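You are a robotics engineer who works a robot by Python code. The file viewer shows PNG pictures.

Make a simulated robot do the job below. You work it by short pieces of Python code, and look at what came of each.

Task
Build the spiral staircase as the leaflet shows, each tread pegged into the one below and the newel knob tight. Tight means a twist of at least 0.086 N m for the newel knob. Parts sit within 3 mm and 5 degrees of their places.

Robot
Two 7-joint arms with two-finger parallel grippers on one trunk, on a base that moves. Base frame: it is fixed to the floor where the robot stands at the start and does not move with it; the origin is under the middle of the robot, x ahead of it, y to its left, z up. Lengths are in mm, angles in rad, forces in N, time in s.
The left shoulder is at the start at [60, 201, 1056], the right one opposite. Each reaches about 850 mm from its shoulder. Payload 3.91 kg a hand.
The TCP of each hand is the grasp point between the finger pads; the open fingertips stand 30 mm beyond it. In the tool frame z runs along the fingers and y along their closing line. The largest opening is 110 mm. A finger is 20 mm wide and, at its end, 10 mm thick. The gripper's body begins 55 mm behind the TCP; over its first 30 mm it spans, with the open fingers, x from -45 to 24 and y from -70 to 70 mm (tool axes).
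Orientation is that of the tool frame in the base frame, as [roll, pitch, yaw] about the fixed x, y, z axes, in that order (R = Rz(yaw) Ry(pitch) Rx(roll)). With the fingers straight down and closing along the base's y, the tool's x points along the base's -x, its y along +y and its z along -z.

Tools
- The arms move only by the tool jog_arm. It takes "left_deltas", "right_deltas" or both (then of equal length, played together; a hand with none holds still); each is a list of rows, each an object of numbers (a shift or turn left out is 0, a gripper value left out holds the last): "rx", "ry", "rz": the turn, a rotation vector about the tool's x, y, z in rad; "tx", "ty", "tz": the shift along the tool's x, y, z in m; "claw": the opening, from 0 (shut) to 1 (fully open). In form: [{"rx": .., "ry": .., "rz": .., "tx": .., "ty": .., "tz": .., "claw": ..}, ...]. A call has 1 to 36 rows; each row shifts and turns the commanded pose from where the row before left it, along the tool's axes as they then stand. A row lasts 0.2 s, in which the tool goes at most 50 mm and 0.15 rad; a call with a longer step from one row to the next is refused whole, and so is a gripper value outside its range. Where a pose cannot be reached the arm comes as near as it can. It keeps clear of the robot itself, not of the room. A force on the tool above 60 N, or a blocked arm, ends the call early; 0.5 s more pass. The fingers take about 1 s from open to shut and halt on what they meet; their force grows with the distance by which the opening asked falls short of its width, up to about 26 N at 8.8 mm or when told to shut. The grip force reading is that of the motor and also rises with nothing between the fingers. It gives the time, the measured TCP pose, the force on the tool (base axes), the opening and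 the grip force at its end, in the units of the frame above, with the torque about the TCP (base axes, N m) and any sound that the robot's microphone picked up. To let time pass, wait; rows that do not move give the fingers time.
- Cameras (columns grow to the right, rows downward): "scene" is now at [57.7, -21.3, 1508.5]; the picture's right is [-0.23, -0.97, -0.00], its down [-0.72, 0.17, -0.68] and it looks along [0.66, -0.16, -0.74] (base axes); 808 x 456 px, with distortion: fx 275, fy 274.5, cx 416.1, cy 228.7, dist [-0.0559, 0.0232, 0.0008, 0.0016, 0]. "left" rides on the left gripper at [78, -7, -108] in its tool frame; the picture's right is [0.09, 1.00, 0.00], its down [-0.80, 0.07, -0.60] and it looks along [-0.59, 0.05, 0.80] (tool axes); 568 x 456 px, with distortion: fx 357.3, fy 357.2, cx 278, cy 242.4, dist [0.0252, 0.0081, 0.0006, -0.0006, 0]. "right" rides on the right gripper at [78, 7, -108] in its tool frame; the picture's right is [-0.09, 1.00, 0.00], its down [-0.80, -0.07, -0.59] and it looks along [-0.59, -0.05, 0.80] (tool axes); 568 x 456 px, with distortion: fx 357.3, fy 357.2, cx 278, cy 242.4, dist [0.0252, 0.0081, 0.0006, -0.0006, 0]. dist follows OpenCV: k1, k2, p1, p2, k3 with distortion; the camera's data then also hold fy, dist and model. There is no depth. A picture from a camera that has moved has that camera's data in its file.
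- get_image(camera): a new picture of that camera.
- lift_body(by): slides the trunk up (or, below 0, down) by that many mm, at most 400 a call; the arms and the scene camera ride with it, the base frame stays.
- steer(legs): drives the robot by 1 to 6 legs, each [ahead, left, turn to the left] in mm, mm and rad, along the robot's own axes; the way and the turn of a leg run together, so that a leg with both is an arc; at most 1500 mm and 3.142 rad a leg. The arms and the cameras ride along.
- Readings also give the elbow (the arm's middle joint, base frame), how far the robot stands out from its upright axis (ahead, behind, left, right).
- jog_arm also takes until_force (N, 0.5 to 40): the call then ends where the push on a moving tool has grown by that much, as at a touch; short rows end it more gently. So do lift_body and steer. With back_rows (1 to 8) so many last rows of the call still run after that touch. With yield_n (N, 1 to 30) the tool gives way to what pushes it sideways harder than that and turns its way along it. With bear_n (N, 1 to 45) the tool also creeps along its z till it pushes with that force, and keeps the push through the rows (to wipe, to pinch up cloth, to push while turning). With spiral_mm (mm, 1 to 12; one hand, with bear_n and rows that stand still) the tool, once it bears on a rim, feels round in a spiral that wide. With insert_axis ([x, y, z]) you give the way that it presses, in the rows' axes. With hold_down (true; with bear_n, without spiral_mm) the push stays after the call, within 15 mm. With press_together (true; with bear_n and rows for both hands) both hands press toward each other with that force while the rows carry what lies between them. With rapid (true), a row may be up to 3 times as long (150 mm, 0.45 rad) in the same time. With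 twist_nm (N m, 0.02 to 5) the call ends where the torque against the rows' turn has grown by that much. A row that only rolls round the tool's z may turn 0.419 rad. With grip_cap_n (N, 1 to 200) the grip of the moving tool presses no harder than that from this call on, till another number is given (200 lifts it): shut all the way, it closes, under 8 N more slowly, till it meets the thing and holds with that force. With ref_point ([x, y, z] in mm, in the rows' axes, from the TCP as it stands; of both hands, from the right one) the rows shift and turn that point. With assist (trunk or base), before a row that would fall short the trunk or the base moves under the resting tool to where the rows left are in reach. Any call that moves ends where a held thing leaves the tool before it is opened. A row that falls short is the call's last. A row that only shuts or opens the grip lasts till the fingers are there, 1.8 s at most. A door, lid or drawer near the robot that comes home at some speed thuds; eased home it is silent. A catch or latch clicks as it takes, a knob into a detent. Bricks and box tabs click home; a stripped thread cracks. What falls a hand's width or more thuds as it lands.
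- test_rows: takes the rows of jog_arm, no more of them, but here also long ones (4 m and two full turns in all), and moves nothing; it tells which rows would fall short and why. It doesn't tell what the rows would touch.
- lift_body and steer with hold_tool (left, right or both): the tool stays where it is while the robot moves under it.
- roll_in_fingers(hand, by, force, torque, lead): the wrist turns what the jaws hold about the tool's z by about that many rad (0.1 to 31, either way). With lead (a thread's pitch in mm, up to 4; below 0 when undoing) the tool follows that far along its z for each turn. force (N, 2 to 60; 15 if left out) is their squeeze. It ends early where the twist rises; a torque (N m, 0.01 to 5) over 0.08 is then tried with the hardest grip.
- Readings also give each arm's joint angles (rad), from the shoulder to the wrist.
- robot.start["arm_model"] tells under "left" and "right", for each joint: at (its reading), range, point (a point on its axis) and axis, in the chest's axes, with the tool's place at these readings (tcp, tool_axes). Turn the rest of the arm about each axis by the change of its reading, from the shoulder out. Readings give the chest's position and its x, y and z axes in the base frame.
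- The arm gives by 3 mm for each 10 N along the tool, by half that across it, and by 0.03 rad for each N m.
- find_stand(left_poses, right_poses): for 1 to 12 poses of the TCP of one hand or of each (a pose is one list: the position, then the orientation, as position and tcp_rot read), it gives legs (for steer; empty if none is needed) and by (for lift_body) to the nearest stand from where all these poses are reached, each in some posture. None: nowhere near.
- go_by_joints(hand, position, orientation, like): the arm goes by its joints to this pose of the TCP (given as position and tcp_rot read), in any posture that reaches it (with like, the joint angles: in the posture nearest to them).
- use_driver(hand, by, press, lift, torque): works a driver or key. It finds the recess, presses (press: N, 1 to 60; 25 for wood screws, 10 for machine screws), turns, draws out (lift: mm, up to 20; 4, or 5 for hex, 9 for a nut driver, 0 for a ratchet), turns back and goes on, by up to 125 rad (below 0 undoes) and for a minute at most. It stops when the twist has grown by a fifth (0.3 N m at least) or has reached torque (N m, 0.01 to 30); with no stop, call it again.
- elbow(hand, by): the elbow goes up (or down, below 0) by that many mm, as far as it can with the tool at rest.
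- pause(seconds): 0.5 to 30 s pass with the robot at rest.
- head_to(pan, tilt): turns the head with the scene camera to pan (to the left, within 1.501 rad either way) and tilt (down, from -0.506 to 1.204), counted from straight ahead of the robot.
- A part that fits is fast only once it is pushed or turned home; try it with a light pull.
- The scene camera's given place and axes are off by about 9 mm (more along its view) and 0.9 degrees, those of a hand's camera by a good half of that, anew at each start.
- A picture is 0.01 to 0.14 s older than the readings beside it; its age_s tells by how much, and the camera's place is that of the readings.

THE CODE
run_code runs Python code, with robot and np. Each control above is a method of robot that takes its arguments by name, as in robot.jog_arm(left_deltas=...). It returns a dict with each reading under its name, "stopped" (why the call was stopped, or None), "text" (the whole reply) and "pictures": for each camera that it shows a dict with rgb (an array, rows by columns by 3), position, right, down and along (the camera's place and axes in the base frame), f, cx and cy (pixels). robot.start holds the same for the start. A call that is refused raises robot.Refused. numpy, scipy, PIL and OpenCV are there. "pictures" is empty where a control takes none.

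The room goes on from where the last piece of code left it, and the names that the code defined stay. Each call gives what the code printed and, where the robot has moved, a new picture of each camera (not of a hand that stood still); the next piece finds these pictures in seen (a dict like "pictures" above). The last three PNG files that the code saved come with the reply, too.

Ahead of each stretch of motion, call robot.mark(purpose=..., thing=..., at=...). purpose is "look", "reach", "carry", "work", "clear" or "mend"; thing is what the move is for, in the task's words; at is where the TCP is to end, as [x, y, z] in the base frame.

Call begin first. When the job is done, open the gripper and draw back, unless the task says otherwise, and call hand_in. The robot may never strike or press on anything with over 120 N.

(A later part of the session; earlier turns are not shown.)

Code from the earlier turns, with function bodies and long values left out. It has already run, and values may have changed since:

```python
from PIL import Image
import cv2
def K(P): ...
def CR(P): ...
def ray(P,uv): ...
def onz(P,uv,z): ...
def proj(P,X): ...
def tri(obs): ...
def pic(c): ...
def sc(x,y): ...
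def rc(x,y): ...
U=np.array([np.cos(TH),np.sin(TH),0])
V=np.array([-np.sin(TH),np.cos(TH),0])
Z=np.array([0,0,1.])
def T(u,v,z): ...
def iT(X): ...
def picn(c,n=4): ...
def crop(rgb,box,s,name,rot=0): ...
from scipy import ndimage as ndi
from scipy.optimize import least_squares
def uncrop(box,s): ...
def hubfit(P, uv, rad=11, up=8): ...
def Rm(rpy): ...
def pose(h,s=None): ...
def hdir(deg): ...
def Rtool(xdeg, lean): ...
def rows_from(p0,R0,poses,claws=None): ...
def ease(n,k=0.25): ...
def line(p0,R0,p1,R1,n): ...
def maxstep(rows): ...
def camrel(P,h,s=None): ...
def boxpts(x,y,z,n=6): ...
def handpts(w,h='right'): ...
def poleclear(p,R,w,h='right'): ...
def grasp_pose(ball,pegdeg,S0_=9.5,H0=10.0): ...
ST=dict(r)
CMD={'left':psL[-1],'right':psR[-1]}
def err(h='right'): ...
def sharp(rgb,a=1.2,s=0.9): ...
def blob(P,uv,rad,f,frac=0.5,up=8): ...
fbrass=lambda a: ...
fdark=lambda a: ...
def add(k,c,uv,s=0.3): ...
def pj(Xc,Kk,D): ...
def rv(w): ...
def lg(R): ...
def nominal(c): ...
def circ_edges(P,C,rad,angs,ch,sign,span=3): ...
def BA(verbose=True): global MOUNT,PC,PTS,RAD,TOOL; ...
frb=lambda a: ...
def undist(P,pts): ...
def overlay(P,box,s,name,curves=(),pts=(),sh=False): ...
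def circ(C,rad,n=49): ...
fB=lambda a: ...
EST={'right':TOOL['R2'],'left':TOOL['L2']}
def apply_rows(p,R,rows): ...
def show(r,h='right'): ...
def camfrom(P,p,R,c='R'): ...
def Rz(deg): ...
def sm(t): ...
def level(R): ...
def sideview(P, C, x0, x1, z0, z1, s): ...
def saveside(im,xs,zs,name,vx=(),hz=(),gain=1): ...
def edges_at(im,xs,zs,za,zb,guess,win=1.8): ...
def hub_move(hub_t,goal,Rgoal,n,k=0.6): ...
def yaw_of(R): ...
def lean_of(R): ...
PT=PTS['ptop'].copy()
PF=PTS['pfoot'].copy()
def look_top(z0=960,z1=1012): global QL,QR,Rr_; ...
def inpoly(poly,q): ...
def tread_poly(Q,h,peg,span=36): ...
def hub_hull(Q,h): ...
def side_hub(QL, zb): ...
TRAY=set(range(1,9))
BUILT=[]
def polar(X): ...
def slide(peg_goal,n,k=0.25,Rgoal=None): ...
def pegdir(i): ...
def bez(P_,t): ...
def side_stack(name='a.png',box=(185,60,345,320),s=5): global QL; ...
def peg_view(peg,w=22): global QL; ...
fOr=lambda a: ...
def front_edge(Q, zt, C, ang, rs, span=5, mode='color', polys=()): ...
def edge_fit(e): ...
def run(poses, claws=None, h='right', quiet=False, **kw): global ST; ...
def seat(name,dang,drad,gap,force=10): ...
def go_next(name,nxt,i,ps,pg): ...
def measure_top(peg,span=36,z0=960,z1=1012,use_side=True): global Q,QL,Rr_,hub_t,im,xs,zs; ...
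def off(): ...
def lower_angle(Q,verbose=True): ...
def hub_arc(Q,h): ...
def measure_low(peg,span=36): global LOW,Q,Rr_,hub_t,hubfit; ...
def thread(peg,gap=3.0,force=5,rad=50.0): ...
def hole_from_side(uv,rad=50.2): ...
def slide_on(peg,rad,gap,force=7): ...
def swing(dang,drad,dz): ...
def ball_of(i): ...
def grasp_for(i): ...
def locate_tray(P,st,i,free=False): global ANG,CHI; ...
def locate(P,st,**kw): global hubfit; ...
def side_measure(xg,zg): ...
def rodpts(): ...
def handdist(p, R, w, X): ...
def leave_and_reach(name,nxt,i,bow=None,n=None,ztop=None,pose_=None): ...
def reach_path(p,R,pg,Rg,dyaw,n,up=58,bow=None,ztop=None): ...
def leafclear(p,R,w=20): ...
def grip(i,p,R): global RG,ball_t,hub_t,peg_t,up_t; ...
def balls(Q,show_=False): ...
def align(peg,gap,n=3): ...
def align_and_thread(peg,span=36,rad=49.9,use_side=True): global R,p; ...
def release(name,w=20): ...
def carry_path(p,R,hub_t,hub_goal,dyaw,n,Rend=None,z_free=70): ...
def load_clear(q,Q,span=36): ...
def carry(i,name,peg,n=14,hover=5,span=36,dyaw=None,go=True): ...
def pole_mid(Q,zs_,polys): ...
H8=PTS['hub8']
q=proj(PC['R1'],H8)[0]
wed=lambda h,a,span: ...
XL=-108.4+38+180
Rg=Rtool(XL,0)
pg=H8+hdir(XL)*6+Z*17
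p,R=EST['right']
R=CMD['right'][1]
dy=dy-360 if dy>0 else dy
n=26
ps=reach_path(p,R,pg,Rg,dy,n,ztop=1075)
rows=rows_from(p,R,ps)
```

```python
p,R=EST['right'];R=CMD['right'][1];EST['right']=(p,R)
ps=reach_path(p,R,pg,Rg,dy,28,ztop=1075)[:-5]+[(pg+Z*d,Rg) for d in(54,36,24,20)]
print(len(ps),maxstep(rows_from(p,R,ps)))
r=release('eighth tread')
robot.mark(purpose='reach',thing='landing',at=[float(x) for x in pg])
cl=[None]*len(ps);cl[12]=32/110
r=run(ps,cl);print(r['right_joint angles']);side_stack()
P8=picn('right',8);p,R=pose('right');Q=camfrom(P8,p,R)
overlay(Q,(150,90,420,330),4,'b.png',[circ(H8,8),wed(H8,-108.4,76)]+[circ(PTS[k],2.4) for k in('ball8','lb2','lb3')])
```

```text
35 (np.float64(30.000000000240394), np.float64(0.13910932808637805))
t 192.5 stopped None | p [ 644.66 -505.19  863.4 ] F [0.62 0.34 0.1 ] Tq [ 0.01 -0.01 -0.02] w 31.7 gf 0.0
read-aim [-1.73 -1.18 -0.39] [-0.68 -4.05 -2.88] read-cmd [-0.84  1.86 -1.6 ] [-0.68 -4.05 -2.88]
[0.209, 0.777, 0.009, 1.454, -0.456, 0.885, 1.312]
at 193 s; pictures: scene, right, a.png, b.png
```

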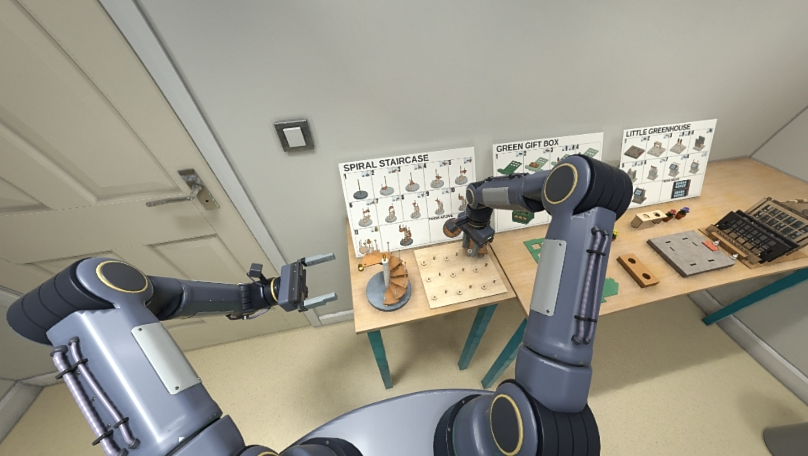

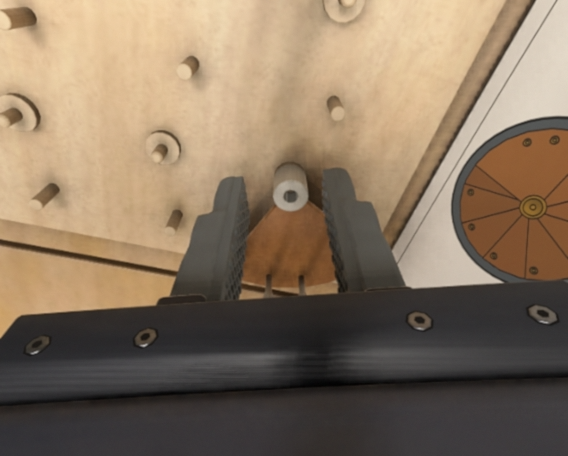

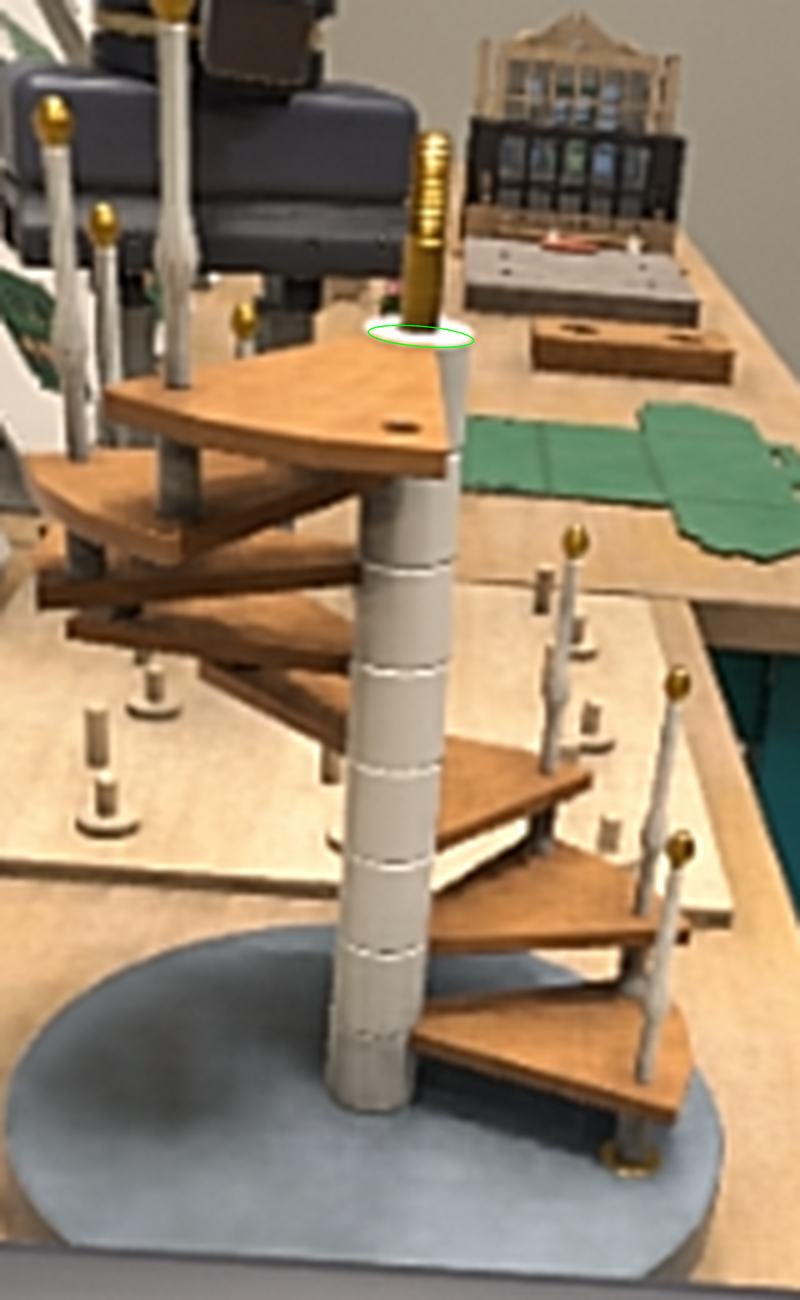

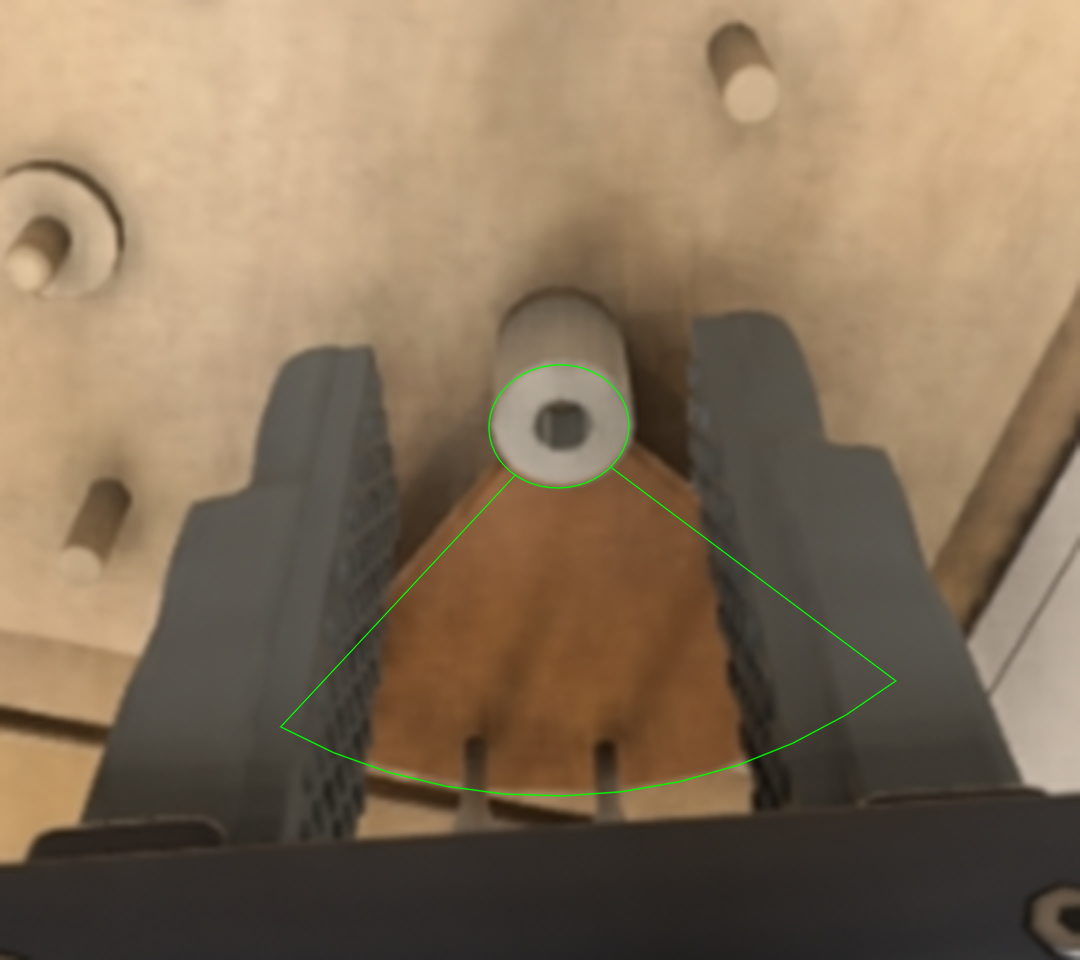

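```python
def topview(P,C,ex,ey,x0,x1,y0,y1,s,name=None,gain=1.0,lines=()):
    xs_=np.arange(x1,x0,-1/s);ys_=np.arange(y0,y1,1/s);Yg,Xg=np.meshgrid(ys_,xs_)
    X=C+Xg.reshape(-1,1)*ex+Yg.reshape(-1,1)*ey
    q=pj((X-P['position'])@CR(P).T,K(P),P['dist']).reshape(*Xg.shape,2).astype(np.float32)
    im=cv2.remap(np.asarray(P['rgb'],np.float32),q[...,0],q[...,1],cv2.INTER_CUBIC)
    if name:
        a=np.clip((im-im.mean())*gain+im.mean()*1.2,0,255).astype(np.uint8).copy()
        for L in lines: cv2.polylines(a,[np.round(np.array([[(y-y0)*s,(x1-x)*s] for x,y in L])*16).astype(np.int32)],False,(0,255,0),1,cv2.LINE_AA,4)
        for x in range(int(np.ceil(x0/5)*5),int(x1),5): c=int((x1-x)*s);cv2.line(a,(0,c),(8,c),(255,0,0),1);cv2.putText(a,str(x),(10,c+4),0,.45,(255,0,0))
        for y in range(int(np.ceil(y0/5)*5),int(y1),5): c=int((y-y0)*s);cv2.line(a,(c,0),(c,8),(255,0,0),1);cv2.putText(a,str(y),(c-8,22),0,.45,(255,0,0))
        Image.fromarray(a).save(name)
    return im,xs_,ys_
p,R=pose('right');Q=camfrom(P8,p,R)
uv,rad=hub_arc(Q,H8);Hs=onz(Q,uv,H8[2]);print(uv,rad,iT(Hs-H8),'hub in tool',R.T@(Hs-p))
cc=[(8*np.cos(a),8*np.sin(a)) for a in np.linspace(0,6.284,50)]
topview(dict(Q,rgb=sharp(P8['rgb'])),Hs,R[:,0],R[:,1],-30,14,-24,24,22,'a.png',1.6,[cc,[(-4,-18),(-4,-8),(16,-8)],[(-4,18),(-4,8),(16,8)]]);
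topview(dict(Q,rgb=sharp(P8['rgb'])),Hs-Z*.4,R[:,0],R[:,1],-66,14,-40,40,12,'b.png',1.3,[cc]);
crop(P8['rgb'],(440,105,568,300),6,'c.png')
```

```text
[290.27 195.7 ] 8.048417452131849 [0.35 0.54 0.  ] hub in tool [-5.    2.42 36.63]
at 193 s; pictures: a.png, b.png, c.png
```

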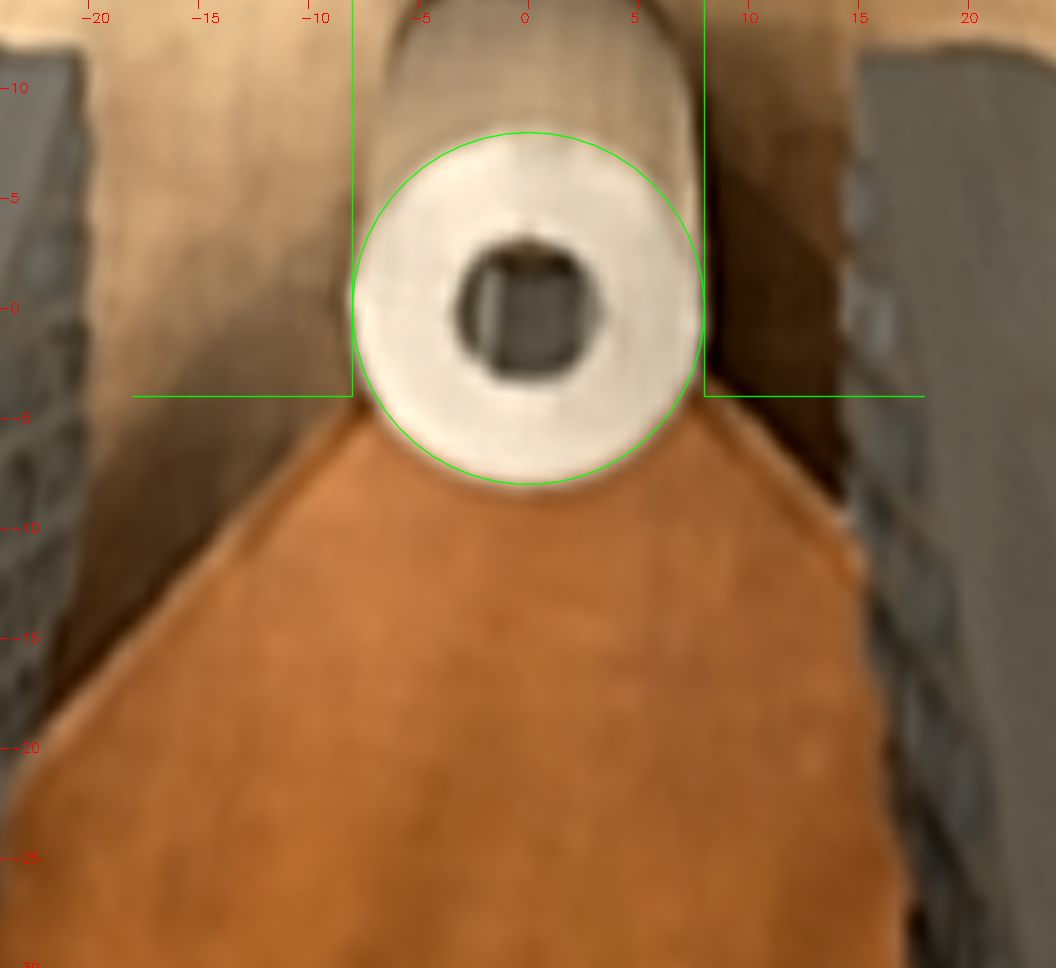

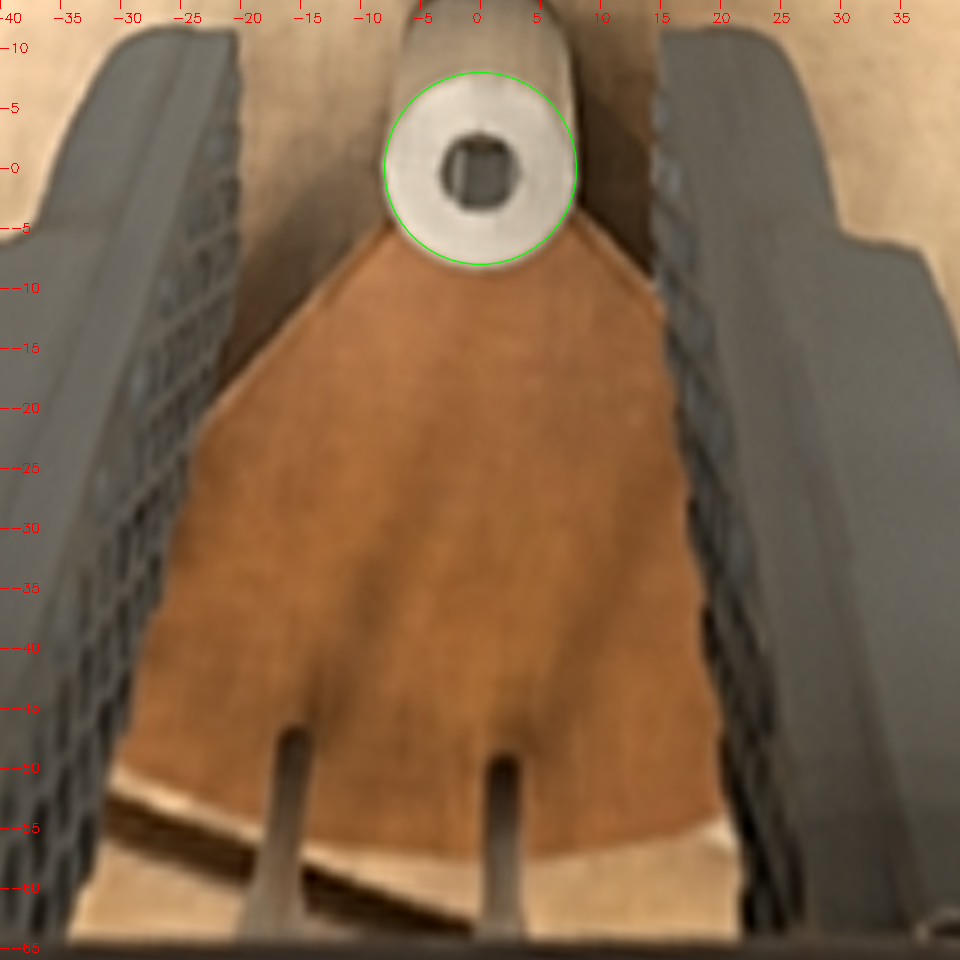

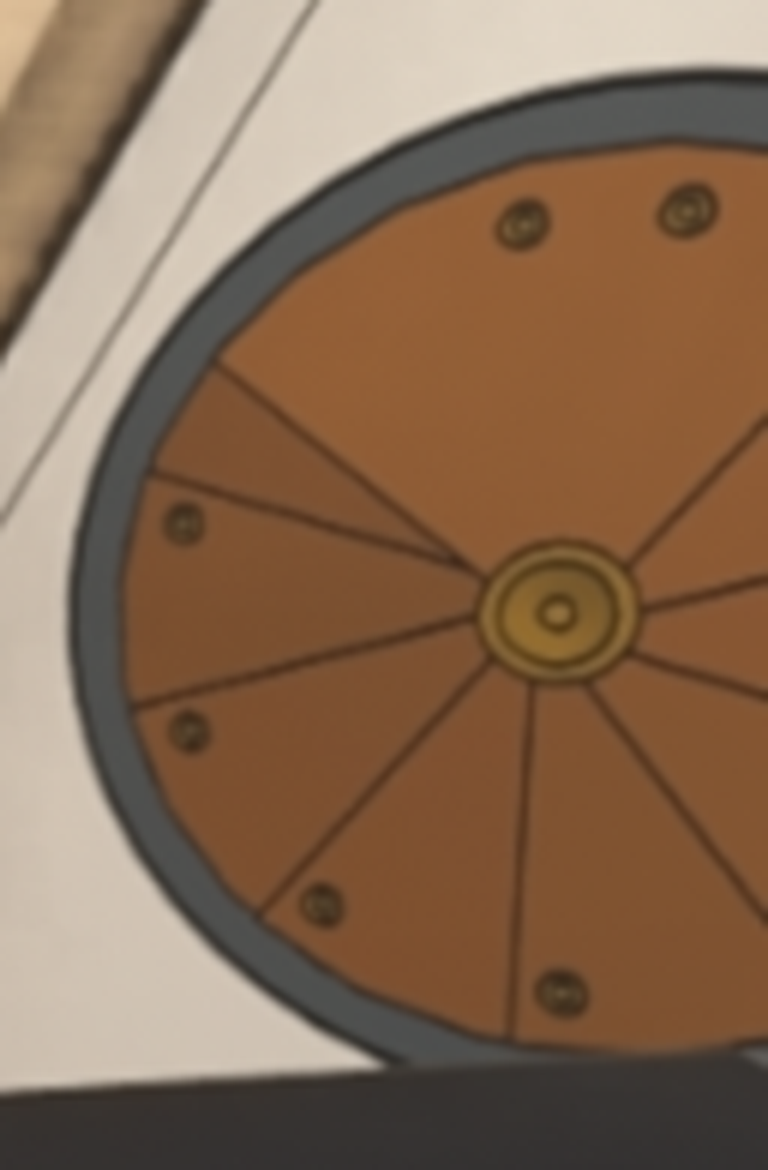

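```python
p,R=pose('right');EST['right']=(p,R);PTS['hub8']=Hs;H8=Hs
hub_t=np.array([-6.3,0,17.]);pg=Hs-Rg@hub_t
ps=[(pg+Z*15+(p-pg)*[.35,.35,0],Rg),(pg+Z*7,Rg),(pg+Z*1.5,Rg),(pg,Rg),(pg,Rg)]
r=run(ps,[None,28/110,25/110,None,0.0],until_force=8)
P8=picn('right',8);p,R=pose('right');Q=camfrom(P8,p,R)
overlay(Q,(200,120,380,310),6,'b.png',[circ(H8,8)])
```

```text
t 194.4 stopped None | p [ 646.37 -503.3   844.6 ] F [-0.01  0.32  0.2 ] Tq [-0.    0.03  0.05] w 14.1 gf 25.9
read-aim [-0.28 -0.11  0.81] [ 0.41  1.84 -0.88] read-cmd [-1.12  1.75 -0.79] [-0.28 -2.22 -3.76]
at 194 s; pictures: scene, right, b.png
```

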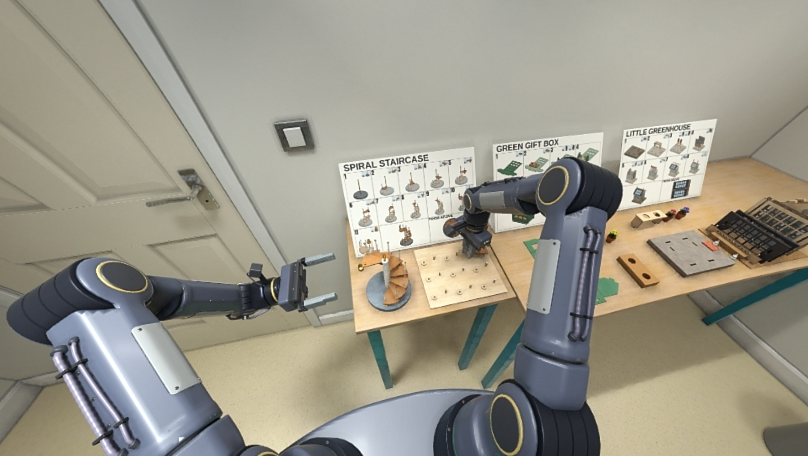

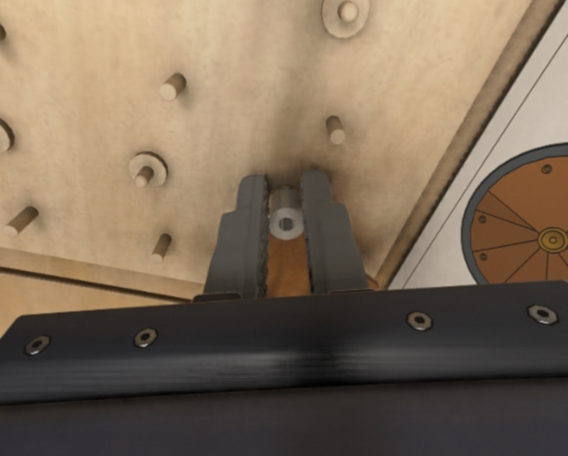

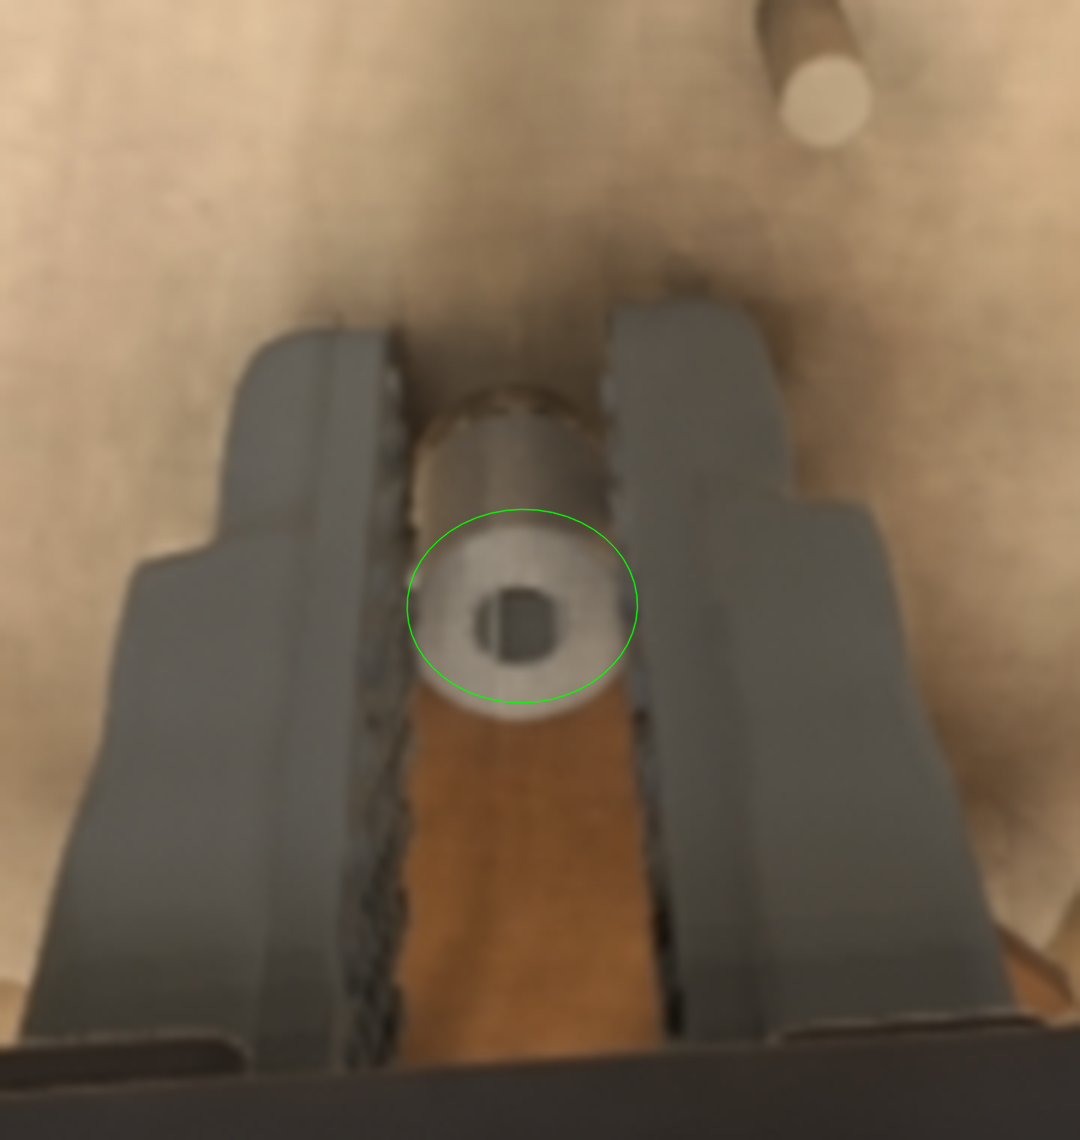

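```python
def hub_in_hand(P,z,ht):
    Q=camfrom(P,np.zeros(3),np.eye(3))   # camera in tool axes
    rgb=np.asarray(P['rgb'],np.float32);E=[]
    for a in list(range(-40,41,8))+list(range(130,231,8)):
        d=np.array([np.cos(np.radians(a)),np.sin(np.radians(a)),0]);rr=np.arange(5,11.5,.05)
        q=proj(Q,np.r_[ht[:2],z]+rr[:,None]*d);v=ndi.map_coordinates(rgb[...,2],[q[:,1],q[:,0]],order=3)
        g=np.gradient(ndi.gaussian_filter1d(v,4));E.append(ht[:2]+d[:2]*rr[np.argmin(g)])
    E=np.array(E);s=least_squares(lambda c:np.hypot(*(E-c[:2]).T)-c[2],np.r_[ht[:2],8],loss='cauchy',f_scale=.15)
    return s.x,np.std(s.fun)
for z in(16,17,18): print(z,hub_in_hand(P8,z,np.array([-7.3,0,z])))
q=np.array([402,428])/5+[185,60]-.4
for z in(951.8,951,950.4): print(polar(onz(PC['L2'],q,z)))
o,d=ray(PC['L2'],q);t=least_squares(lambda t:[np.hypot(*(o+d*t[0]-PF)[:2])-50.4],[230]).x[0];print(polar(o+d*t))
```

```text
16 (array([-6.49,  0.21,  7.91]), np.float64(0.31834811040807953))
17 (array([-7.15,  0.18,  7.97]), np.float64(0.4057908478173209))
18 (array([-7.8 ,  0.07,  8.04]), np.float64(0.4491305728317973))
(58.06, 88.66, 136.6)
(54.66, 88.54, 135.8)
(52.11, 88.44, 135.2)
(50.4, 88.37, 134.8)
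at 194 s; pictures: none, as the robot has not moved
```

```python
p,R=pose('right');hub_t=np.array([-6.9,0,16.7]);p=H8-R@hub_t;EST['right']=(p,R)
up_t=R.T@Z;d=R.T@hdir(-108.4);peg_t=hub_t+d*50.1-up_t*20.3;ball_t=hub_t+d*50.1+up_t*44.8;print(up_t,peg_t)
PEG=448.4;dyaw=PEG-360+108.4
def carry_landing(n=27,top=42,hover=4.5):
    p,R=EST['right']
    ps=carry_path(p,R,hub_t,PT+Z*(17+top),dyaw,n,Rend=Rz(dyaw)@R)
    q,Q=ps[-1];ps+=[(q-Z*(top-hover)*k,Q) for k in(.25,.6,.88,1)]
    return ps
ps=carry_landing(28);rows=rows_from(p,R,ps);print(len(rows),maxstep(rows),dyaw)
print('load',[round(load_clear(q_,Q_,78)) for q_,Q_ in ps]);print('hand',[round(min(handdist(q_,Q_,15,rodpts()),poleclear(q_,Q_,15))) for q_,Q_ in ps]);print('leaf',[round(leafclear(q,Q,16)) for q,Q in ps])
lc=[]
for q_,Q_ in ps:
    h=q_+Q_@hub_t;dd=iT(Q_@(peg_t-hub_t));a=np.degrees(np.arctan2(dd[1],dd[0]));X=np.array([iT(h-Z*4+hdir(b)*58) for b in np.linspace(a-7,a+85,12)]);lc.append(round(np.min(725+(X[:,2]-800)*.53-X[:,0])))
print('plate-leaf',lc)
print(robot.test_rows(right_deltas=rows)['text'])
```

```text
[ 0. -0. -1.] [-46.43 -30.78  37.01]
35 (np.float64(21.695379857112727), np.float64(0.13632398382335784)) 196.79999999999998
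load [238, 236, 232, 228, 226, 225, 222, 217, 210, 203, 193, 176, 159, 143, 128, 115, 104, 96, 87, 77, 66, 59, 56, 48, 41, 32, 25, 26, 30, 34, 36, 32, 21, 12, 9]
hand [128, 128, 130, 135, 143, 154, 168, 179, 173, 170, 167, 166, 157, 149, 138, 127, 118, 109, 102, 95, 90, 82, 73, 66, 59, 53, 50, 47, 43, 40, 39, 33, 24, 14, 10]
leaf [51, 55, 62, 73, 84, 94, 105, 118, 132, 147, 163, 178, 190, 197, 201, 205, 208, 211, 213, 215, 217, 220, 222, 225, 229, 229, 230, 231, 232, 233, 233, 228, 221, 216, 213]
plate-leaf [37, 40, 48, 58, 68, 77, 86, 96, 106, 115, 124, 133, 141, 149, 156, 163, 170, 175, 180, 185, 190, 196, 203, 211, 219, 228, 236, 246, 253, 258, 260, 255, 248, 243, 240]
every row is in reach
at 194 s; pictures: scene
```

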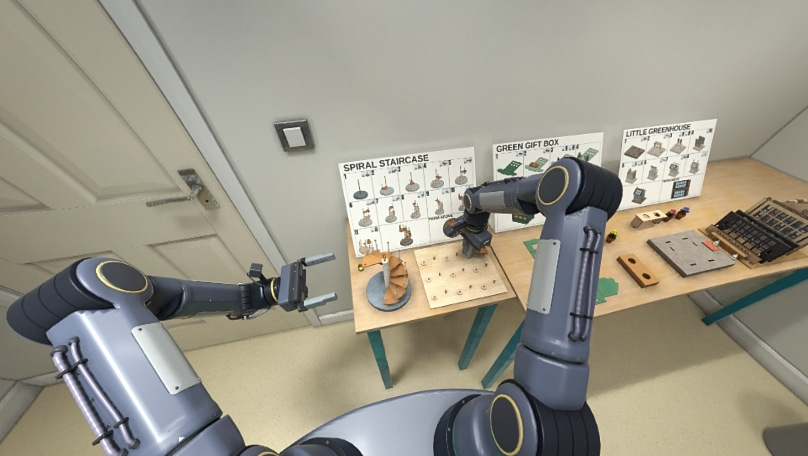

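```python
robot.mark(purpose='carry',thing='landing',at=[float(x) for x in ps[-1][0]-Z*32])
r=run(ps);TRAY.discard(8);print(r['right_joint angles'])
Lx=picn('left',12);Rr_=picn('right',8);QL=dict(PC['L2'],rgb=Lx['rgb'])
im,xs,zs,eL=sideview(QL,PT,-58,58,940,1020,10);saveside(im,xs,zs,'a.png',vx=(-8,7.6,-2.75,2.45),gain=1.2)
p,R=pose('right');Q=camfrom(Rr_,p,R);print('hub-pole by reading',iT(p+R@hub_t-PT))
overlay(Q,(200,60,380,260),6,'b.png',[circ(p+R@hub_t,8),circ(PT,2.5),circ(BUILT[-1][0],8),circ(PF,RAD)])
```

```text
t 202.0 stopped None | p [ 586.38 -239.04 1017.6 ] F [ 0.14 -0.25 -0.1 ] Tq [ 0.03 -0.02  0.02] w 14.0 gf 25.9
read-aim [ 1.93  0.93 -0.22] [-7.75 -2.96 -4.63] read-cmd [ 0.92  3.35 -2.11] [-8.11 -0.77 -8.4 ]
[0.026, 0.764, 0.768, 1.513, -0.808, 1.375, -1.258]
hub-pole by reading [ 2.    0.82 21.23]
at 202 s; pictures: scene, right, a.png, b.png
```

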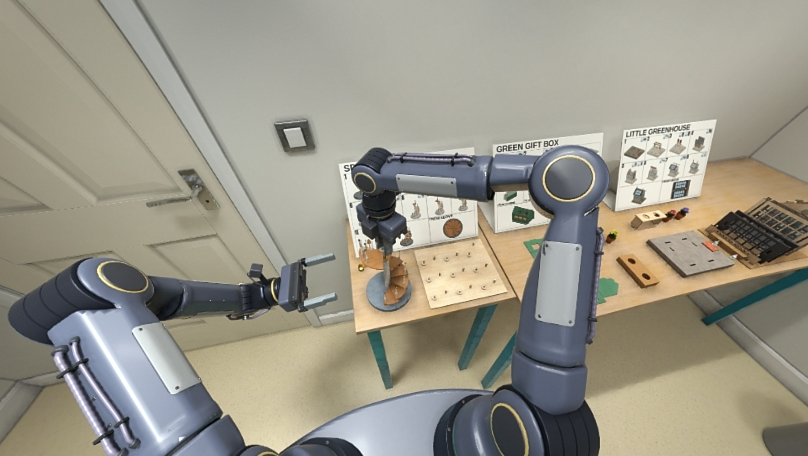

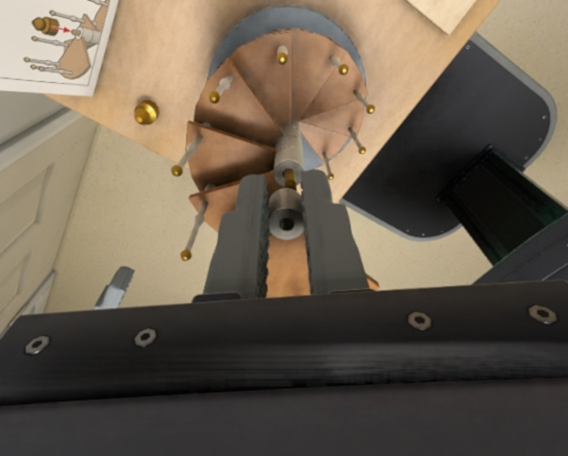

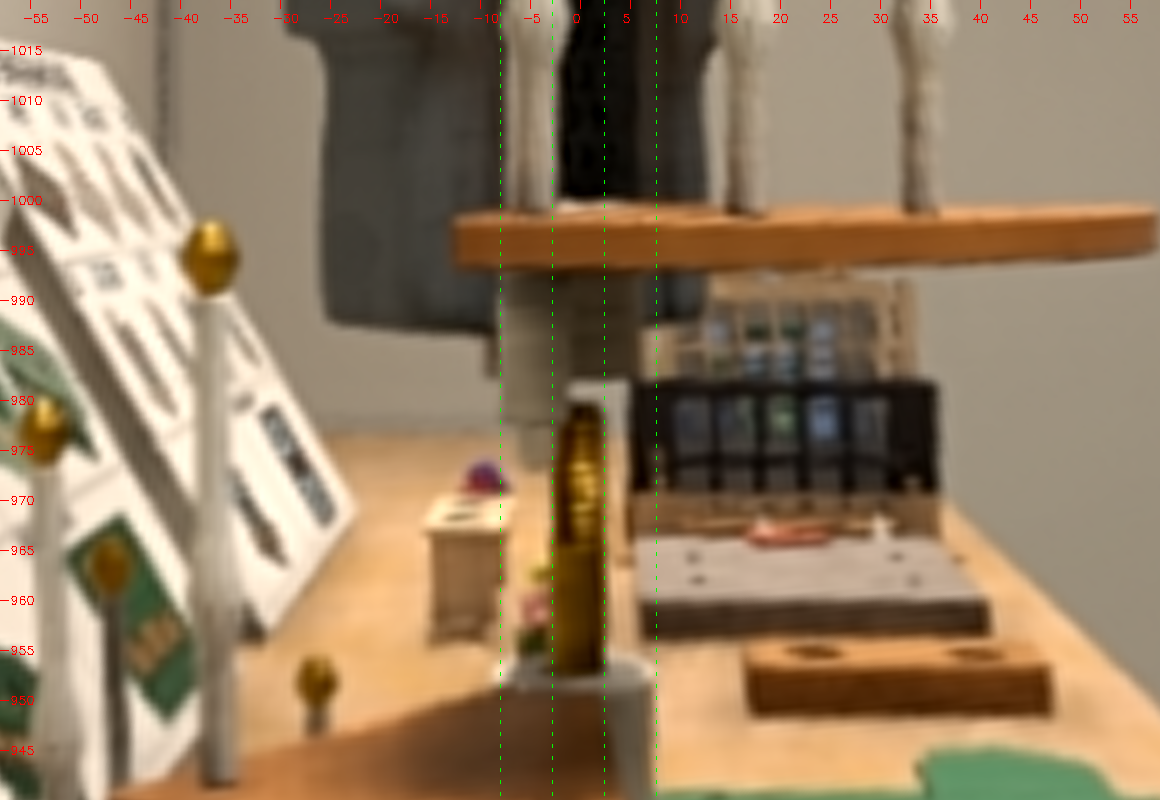

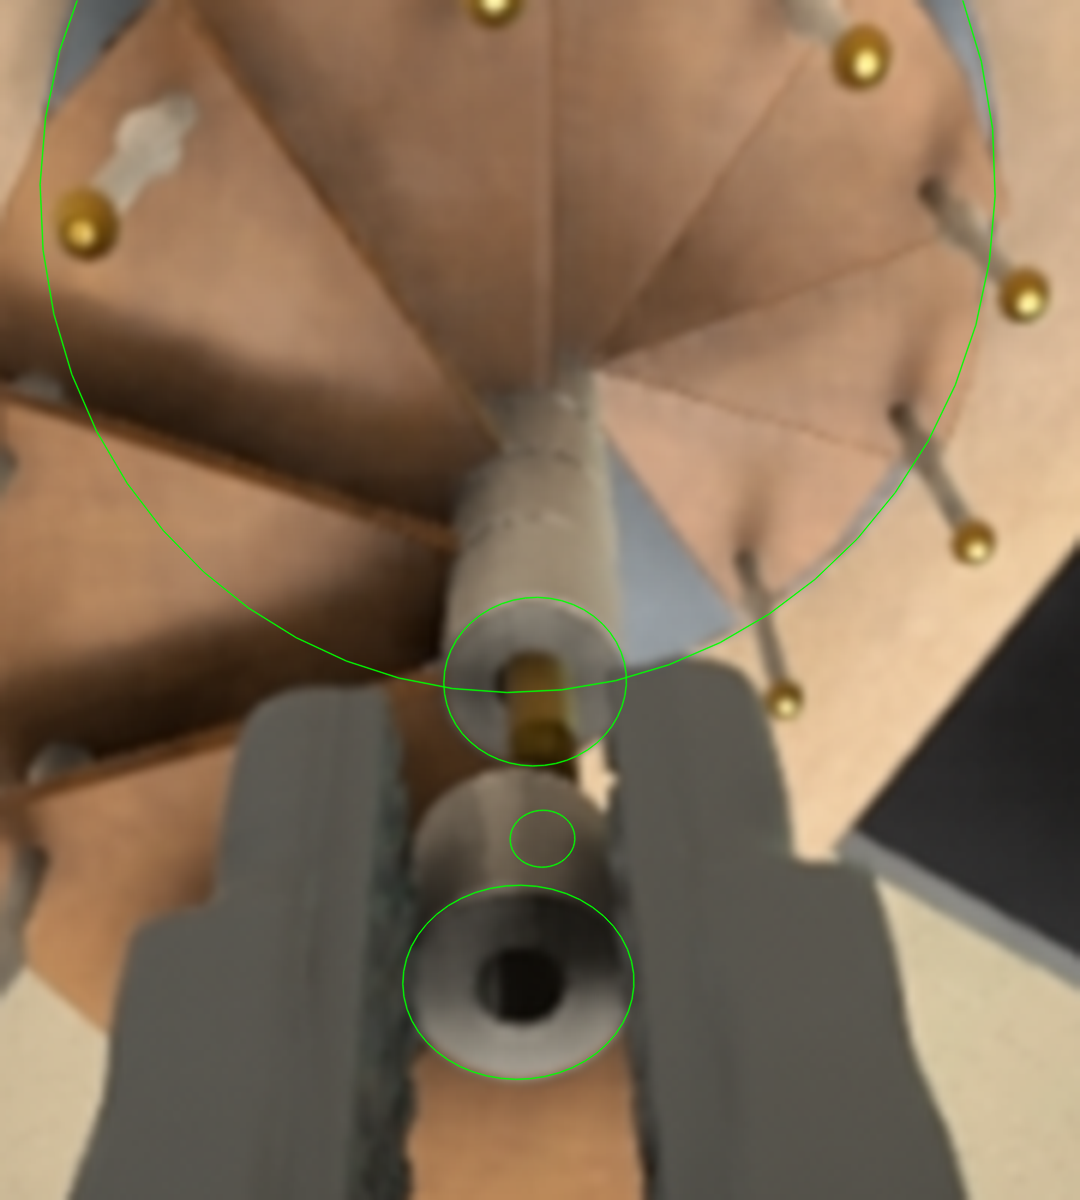

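```python
def lat_meas(P,p,R,name='b.png'):
    # upright plane through the pole, facing the right camera
    Q=camfrom(P,p,R);im_,xs_,zs_,e=sideview(dict(Q,rgb=sharp(P['rgb'])),PT,-16,16,935,1025,16)
    saveside(im_,xs_,zs_,name,vx=(-2.6,2.6),gain=1.5)
    g=fbrass(im_);out=[]
    for z in np.arange(952,970,2.):
        k=np.argmin(abs(zs_-z));pr=ndi.gaussian_filter1d(g[k-8:k+8].mean(0),2);d=np.gradient(pr);m=abs(xs_)<6
        out.append((z,xs_[m][np.argmax(d[m])].round(2),xs_[m][np.argmin(d[m])].round(2)))
    print(out);print('hub lateral',((p+R@hub_t-PT)@e).round(2),'e',iT(e));return e
e=lat_meas(Rr_,p,R)
im,xs,zs,eL=sideview(dict(QL,rgb=sharp(QL['rgb'])),PT,-16,16,962,1004,26);saveside(im,xs,zs,'a.png',vx=(-9.4,6.2,-2.75,2.45),gain=1.6)
for z0,z1 in((983,986),(955,963),(968,977)):
    m=(zs>z0)&(zs<z1);pr=im[m].mean(0);g=np.linalg.norm(np.gradient(ndi.gaussian_filter1d(pr,3,axis=0),axis=0),axis=1)
    from scipy.signal import find_peaks
    k=find_peaks(g,height=.4)[0];print(z0,[(xs[i].round(2),g[i].round(1)) for i in k])
print(iT(eL))
```

```text
[(np.float64(952.0), np.float64(-2.19), np.float64(3.25)), (np.float64(954.0), np.float64(-2.19), np.float64(3.12)), (np.float64(956.0), np.float64(-2.12), np.float64(2.5)), (np.float64(958.0), np.float64(-2.06), np.float64(2.06)), (np.float64(960.0), np.float64(-2.0), np.float64(2.06)), (np.float64(962.0), np.float64(-2.31), np.float64(-1.62)), (np.float64(964.0), np.float64(-2.81), np.float64(2.0)), (np.float64(966.0), np.float64(-2.69), np.float64(1.69)), (np.float64(968.0), np.float64(-2.69), np.float64(-2.44))]
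hub lateral 2.12 e [ 0.83  0.56 -0.  ]
983 [(np.float64(-11.04), np.float32(0.7)), (np.float64(-9.62), np.float32(5.0)), (np.float64(-8.12), np.float32(5.7)), (np.float64(-7.27), np.float32(2.2)), (np.float64(-6.38), np.float32(0.6)), (np.float64(-5.58), np.float32(0.6)), (np.float64(-4.92), np.float32(0.8)), (np.float64(-4.23), np.float32(0.7)), (np.float64(-3.58), np.float32(0.5)), (np.float64(-2.77), np.float32(0.4)), (np.float64(-1.0), np.float32(1.6)), (np.float64(6.31), np.float32(4.9)), (np.float64(7.69), np.float32(1.9)), (np.float64(9.5), np.float32(2.4)), (np.float64(10.38), np.float32(0.5)), (np.float64(11.54), np.float32(0.5)), (np.float64(12.35), np.float32(2.7)), (np.float64(13.19), np.float32(2.1)), (np.float64(15.0), np.float32(1.2)), (np.float64(15.77), np.float32(1.3))]
955 [(np.float64(-15.81), np.float32(0.8)), (np.float64(-14.88), np.float32(7.0)), (np.float64(-13.92), np.float32(0.6)), (np.float64(-13.35), np.float32(1.2)), (np.float64(-10.77), np.float32(0.4)), (np.float64(-9.81), np.float32(0.4)), (np.float64(-8.42), np.float32(3.0)), (np.float64(-7.42), np.float32(8.0)), (np.float64(-5.69), np.float32(2.4)), (np.float64(-4.92), np.float32(4.8)), (np.float64(-3.46), np.float32(1.1)), (np.float64(-2.77), np.float32(1.1)), (np.float64(-2.12), np.float32(0.8)), (np.float64(-1.27), np.float32(0.5)), (np.float64(-0.62), np.float32(0.6)), (np.float64(0.12), np.float32(0.7)), (np.float64(1.12), np.float32(3.0)), (np.float64(2.54), np.float32(11.5)), (np.float64(3.58), np.float32(2.4)), (np.float64(4.92), np.float32(3.0)), (np.float64(5.81), np.float32(1.1)), (np.float64(10.0), np.float32(0.9)), (np.float64(11.31), np.float32(2.4)), (np.float64(12.46), np.float32(3.1)), (np.float64(13.92), np.float32(0.4))]
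968 [(np.float64(-14.77), np.float32(0.7)), (np.float64(-13.46), np.float32(0.5)), (np.float64(-12.65), np.float32(0.7)), (np.float64(-12.0), np.float32(1.1)), (np.float64(-11.27), np.float32(1.5)), (np.float64(-10.08), np.float32(0.6)), (np.float64(-9.31), np.float32(0.7)), (np.float64(-7.85), np.float32(1.5)), (np.float64(-6.35), np.float32(1.2)), (np.float64(-6.12), np.float32(1.2)), (np.float64(-3.88), np.float32(1.1)), (np.float64(-2.65), np.float32(7.2)), (np.float64(-0.62), np.float32(5.4)), (np.float64(1.23), np.float32(3.4)), (np.float64(2.58), np.float32(6.8)), (np.float64(4.58), np.float32(9.6)), (np.float64(6.27), np.float32(1.7)), (np.float64(7.23), np.float32(1.8)), (np.float64(8.42), np.float32(2.8)), (np.float64(9.65), np.float32(1.8)), (np.float64(13.0), np.float32(2.5)), (np.float64(14.08), np.float32(2.4)), (np.float64(15.23), np.float32(0.4))]
[-1. -0.  0.]
at 202 s; pictures: b.png, a.png
```

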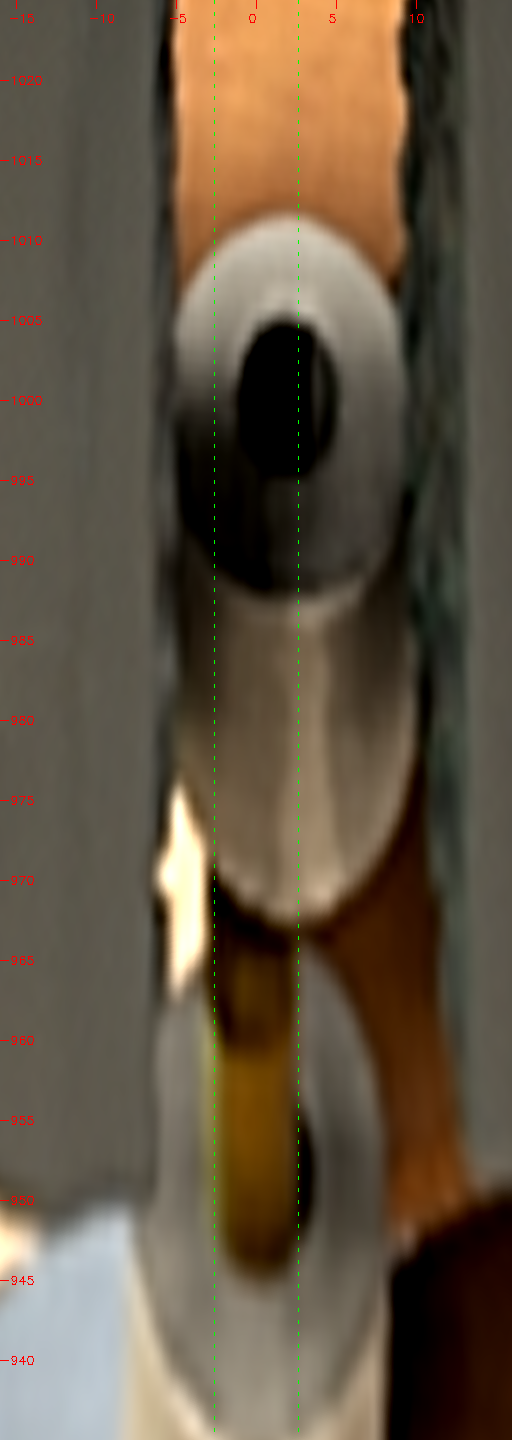

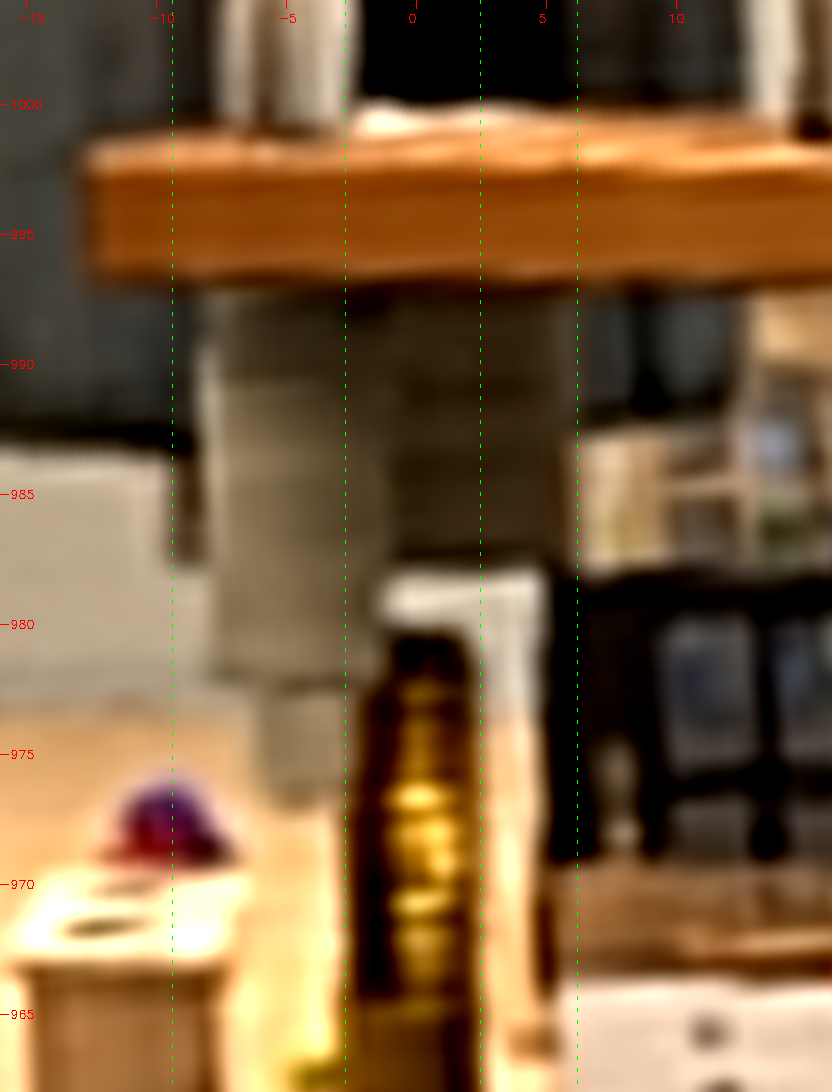

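```python
p,R=pose('right');h=PT+1.6*U+1.5*V;h[2]=999.4;EST['right']=(h-R@hub_t,R)
Rgo=Rz(0.6)@ps[-1][1];g=PT.copy();g[2]=998.5
r=run(hub_move(hub_t,g,Rgo,3))
def meas_landing(z0=955,z1=1004):
    global QL,Rr_,im,xs,zs
    Lx=picn('left',12);Rr_=picn('right',8);QL=dict(PC['L2'],rgb=Lx['rgb']);p,R=pose('right')
    print('hub-pole by reading',iT(p+R@hub_t-PT))
    im,xs,zs,eL=sideview(dict(QL,rgb=sharp(QL['rgb'])),PT,-16,16,z0,z1,22);saveside(im,xs,zs,'a.png',vx=(-8,7.9,-2.65,2.55),gain=1.5)
    m=(zs>EST['right'][0][2]-33)&(zs<EST['right'][0][2]-30.7);pr=im[m].mean(0);g=np.linalg.norm(np.gradient(ndi.gaussian_filter1d(pr,3,axis=0),axis=0),axis=1)
    k=find_peaks(g,height=1.5)[0];print([(float(xs[i].round(2)),round(float(g[i]),1)) for i in k])
    Q=camfrom(Rr_,p,R);im_,xs_,zs_,e=sideview(dict(Q,rgb=sharp(Rr_['rgb'])),PT,-14,14,938,1016,16);saveside(im_,xs_,zs_,'b.png',vx=(-8,-2.6,2.6,8),gain=1.5)
meas_landing()
```

```text
t 202.7 stopped None | p [ 584.16 -240.57 1015.8 ] F [ 0.24  0.45 -0.1 ] Tq [-0.04 -0.01 -0.04] w 14.0 gf 25.9
read-aim [-0.35 -0.65  0.59] [ 2.8  -0.39  5.91] read-cmd [ 0.17  3.38 -2.96] [-5.31 -1.23 -2.48]
hub-pole by reading [-0.38 -0.63 19.5 ]
[(-7.05, 4.8), (-4.18, 4.7), (-2.91, 1.5), (2.91, 2.4), (8.45, 3.5), (9.68, 2.9), (12.41, 2.5), (13.23, 2.1)]
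at 203 s; pictures: scene, a.png, b.png
```

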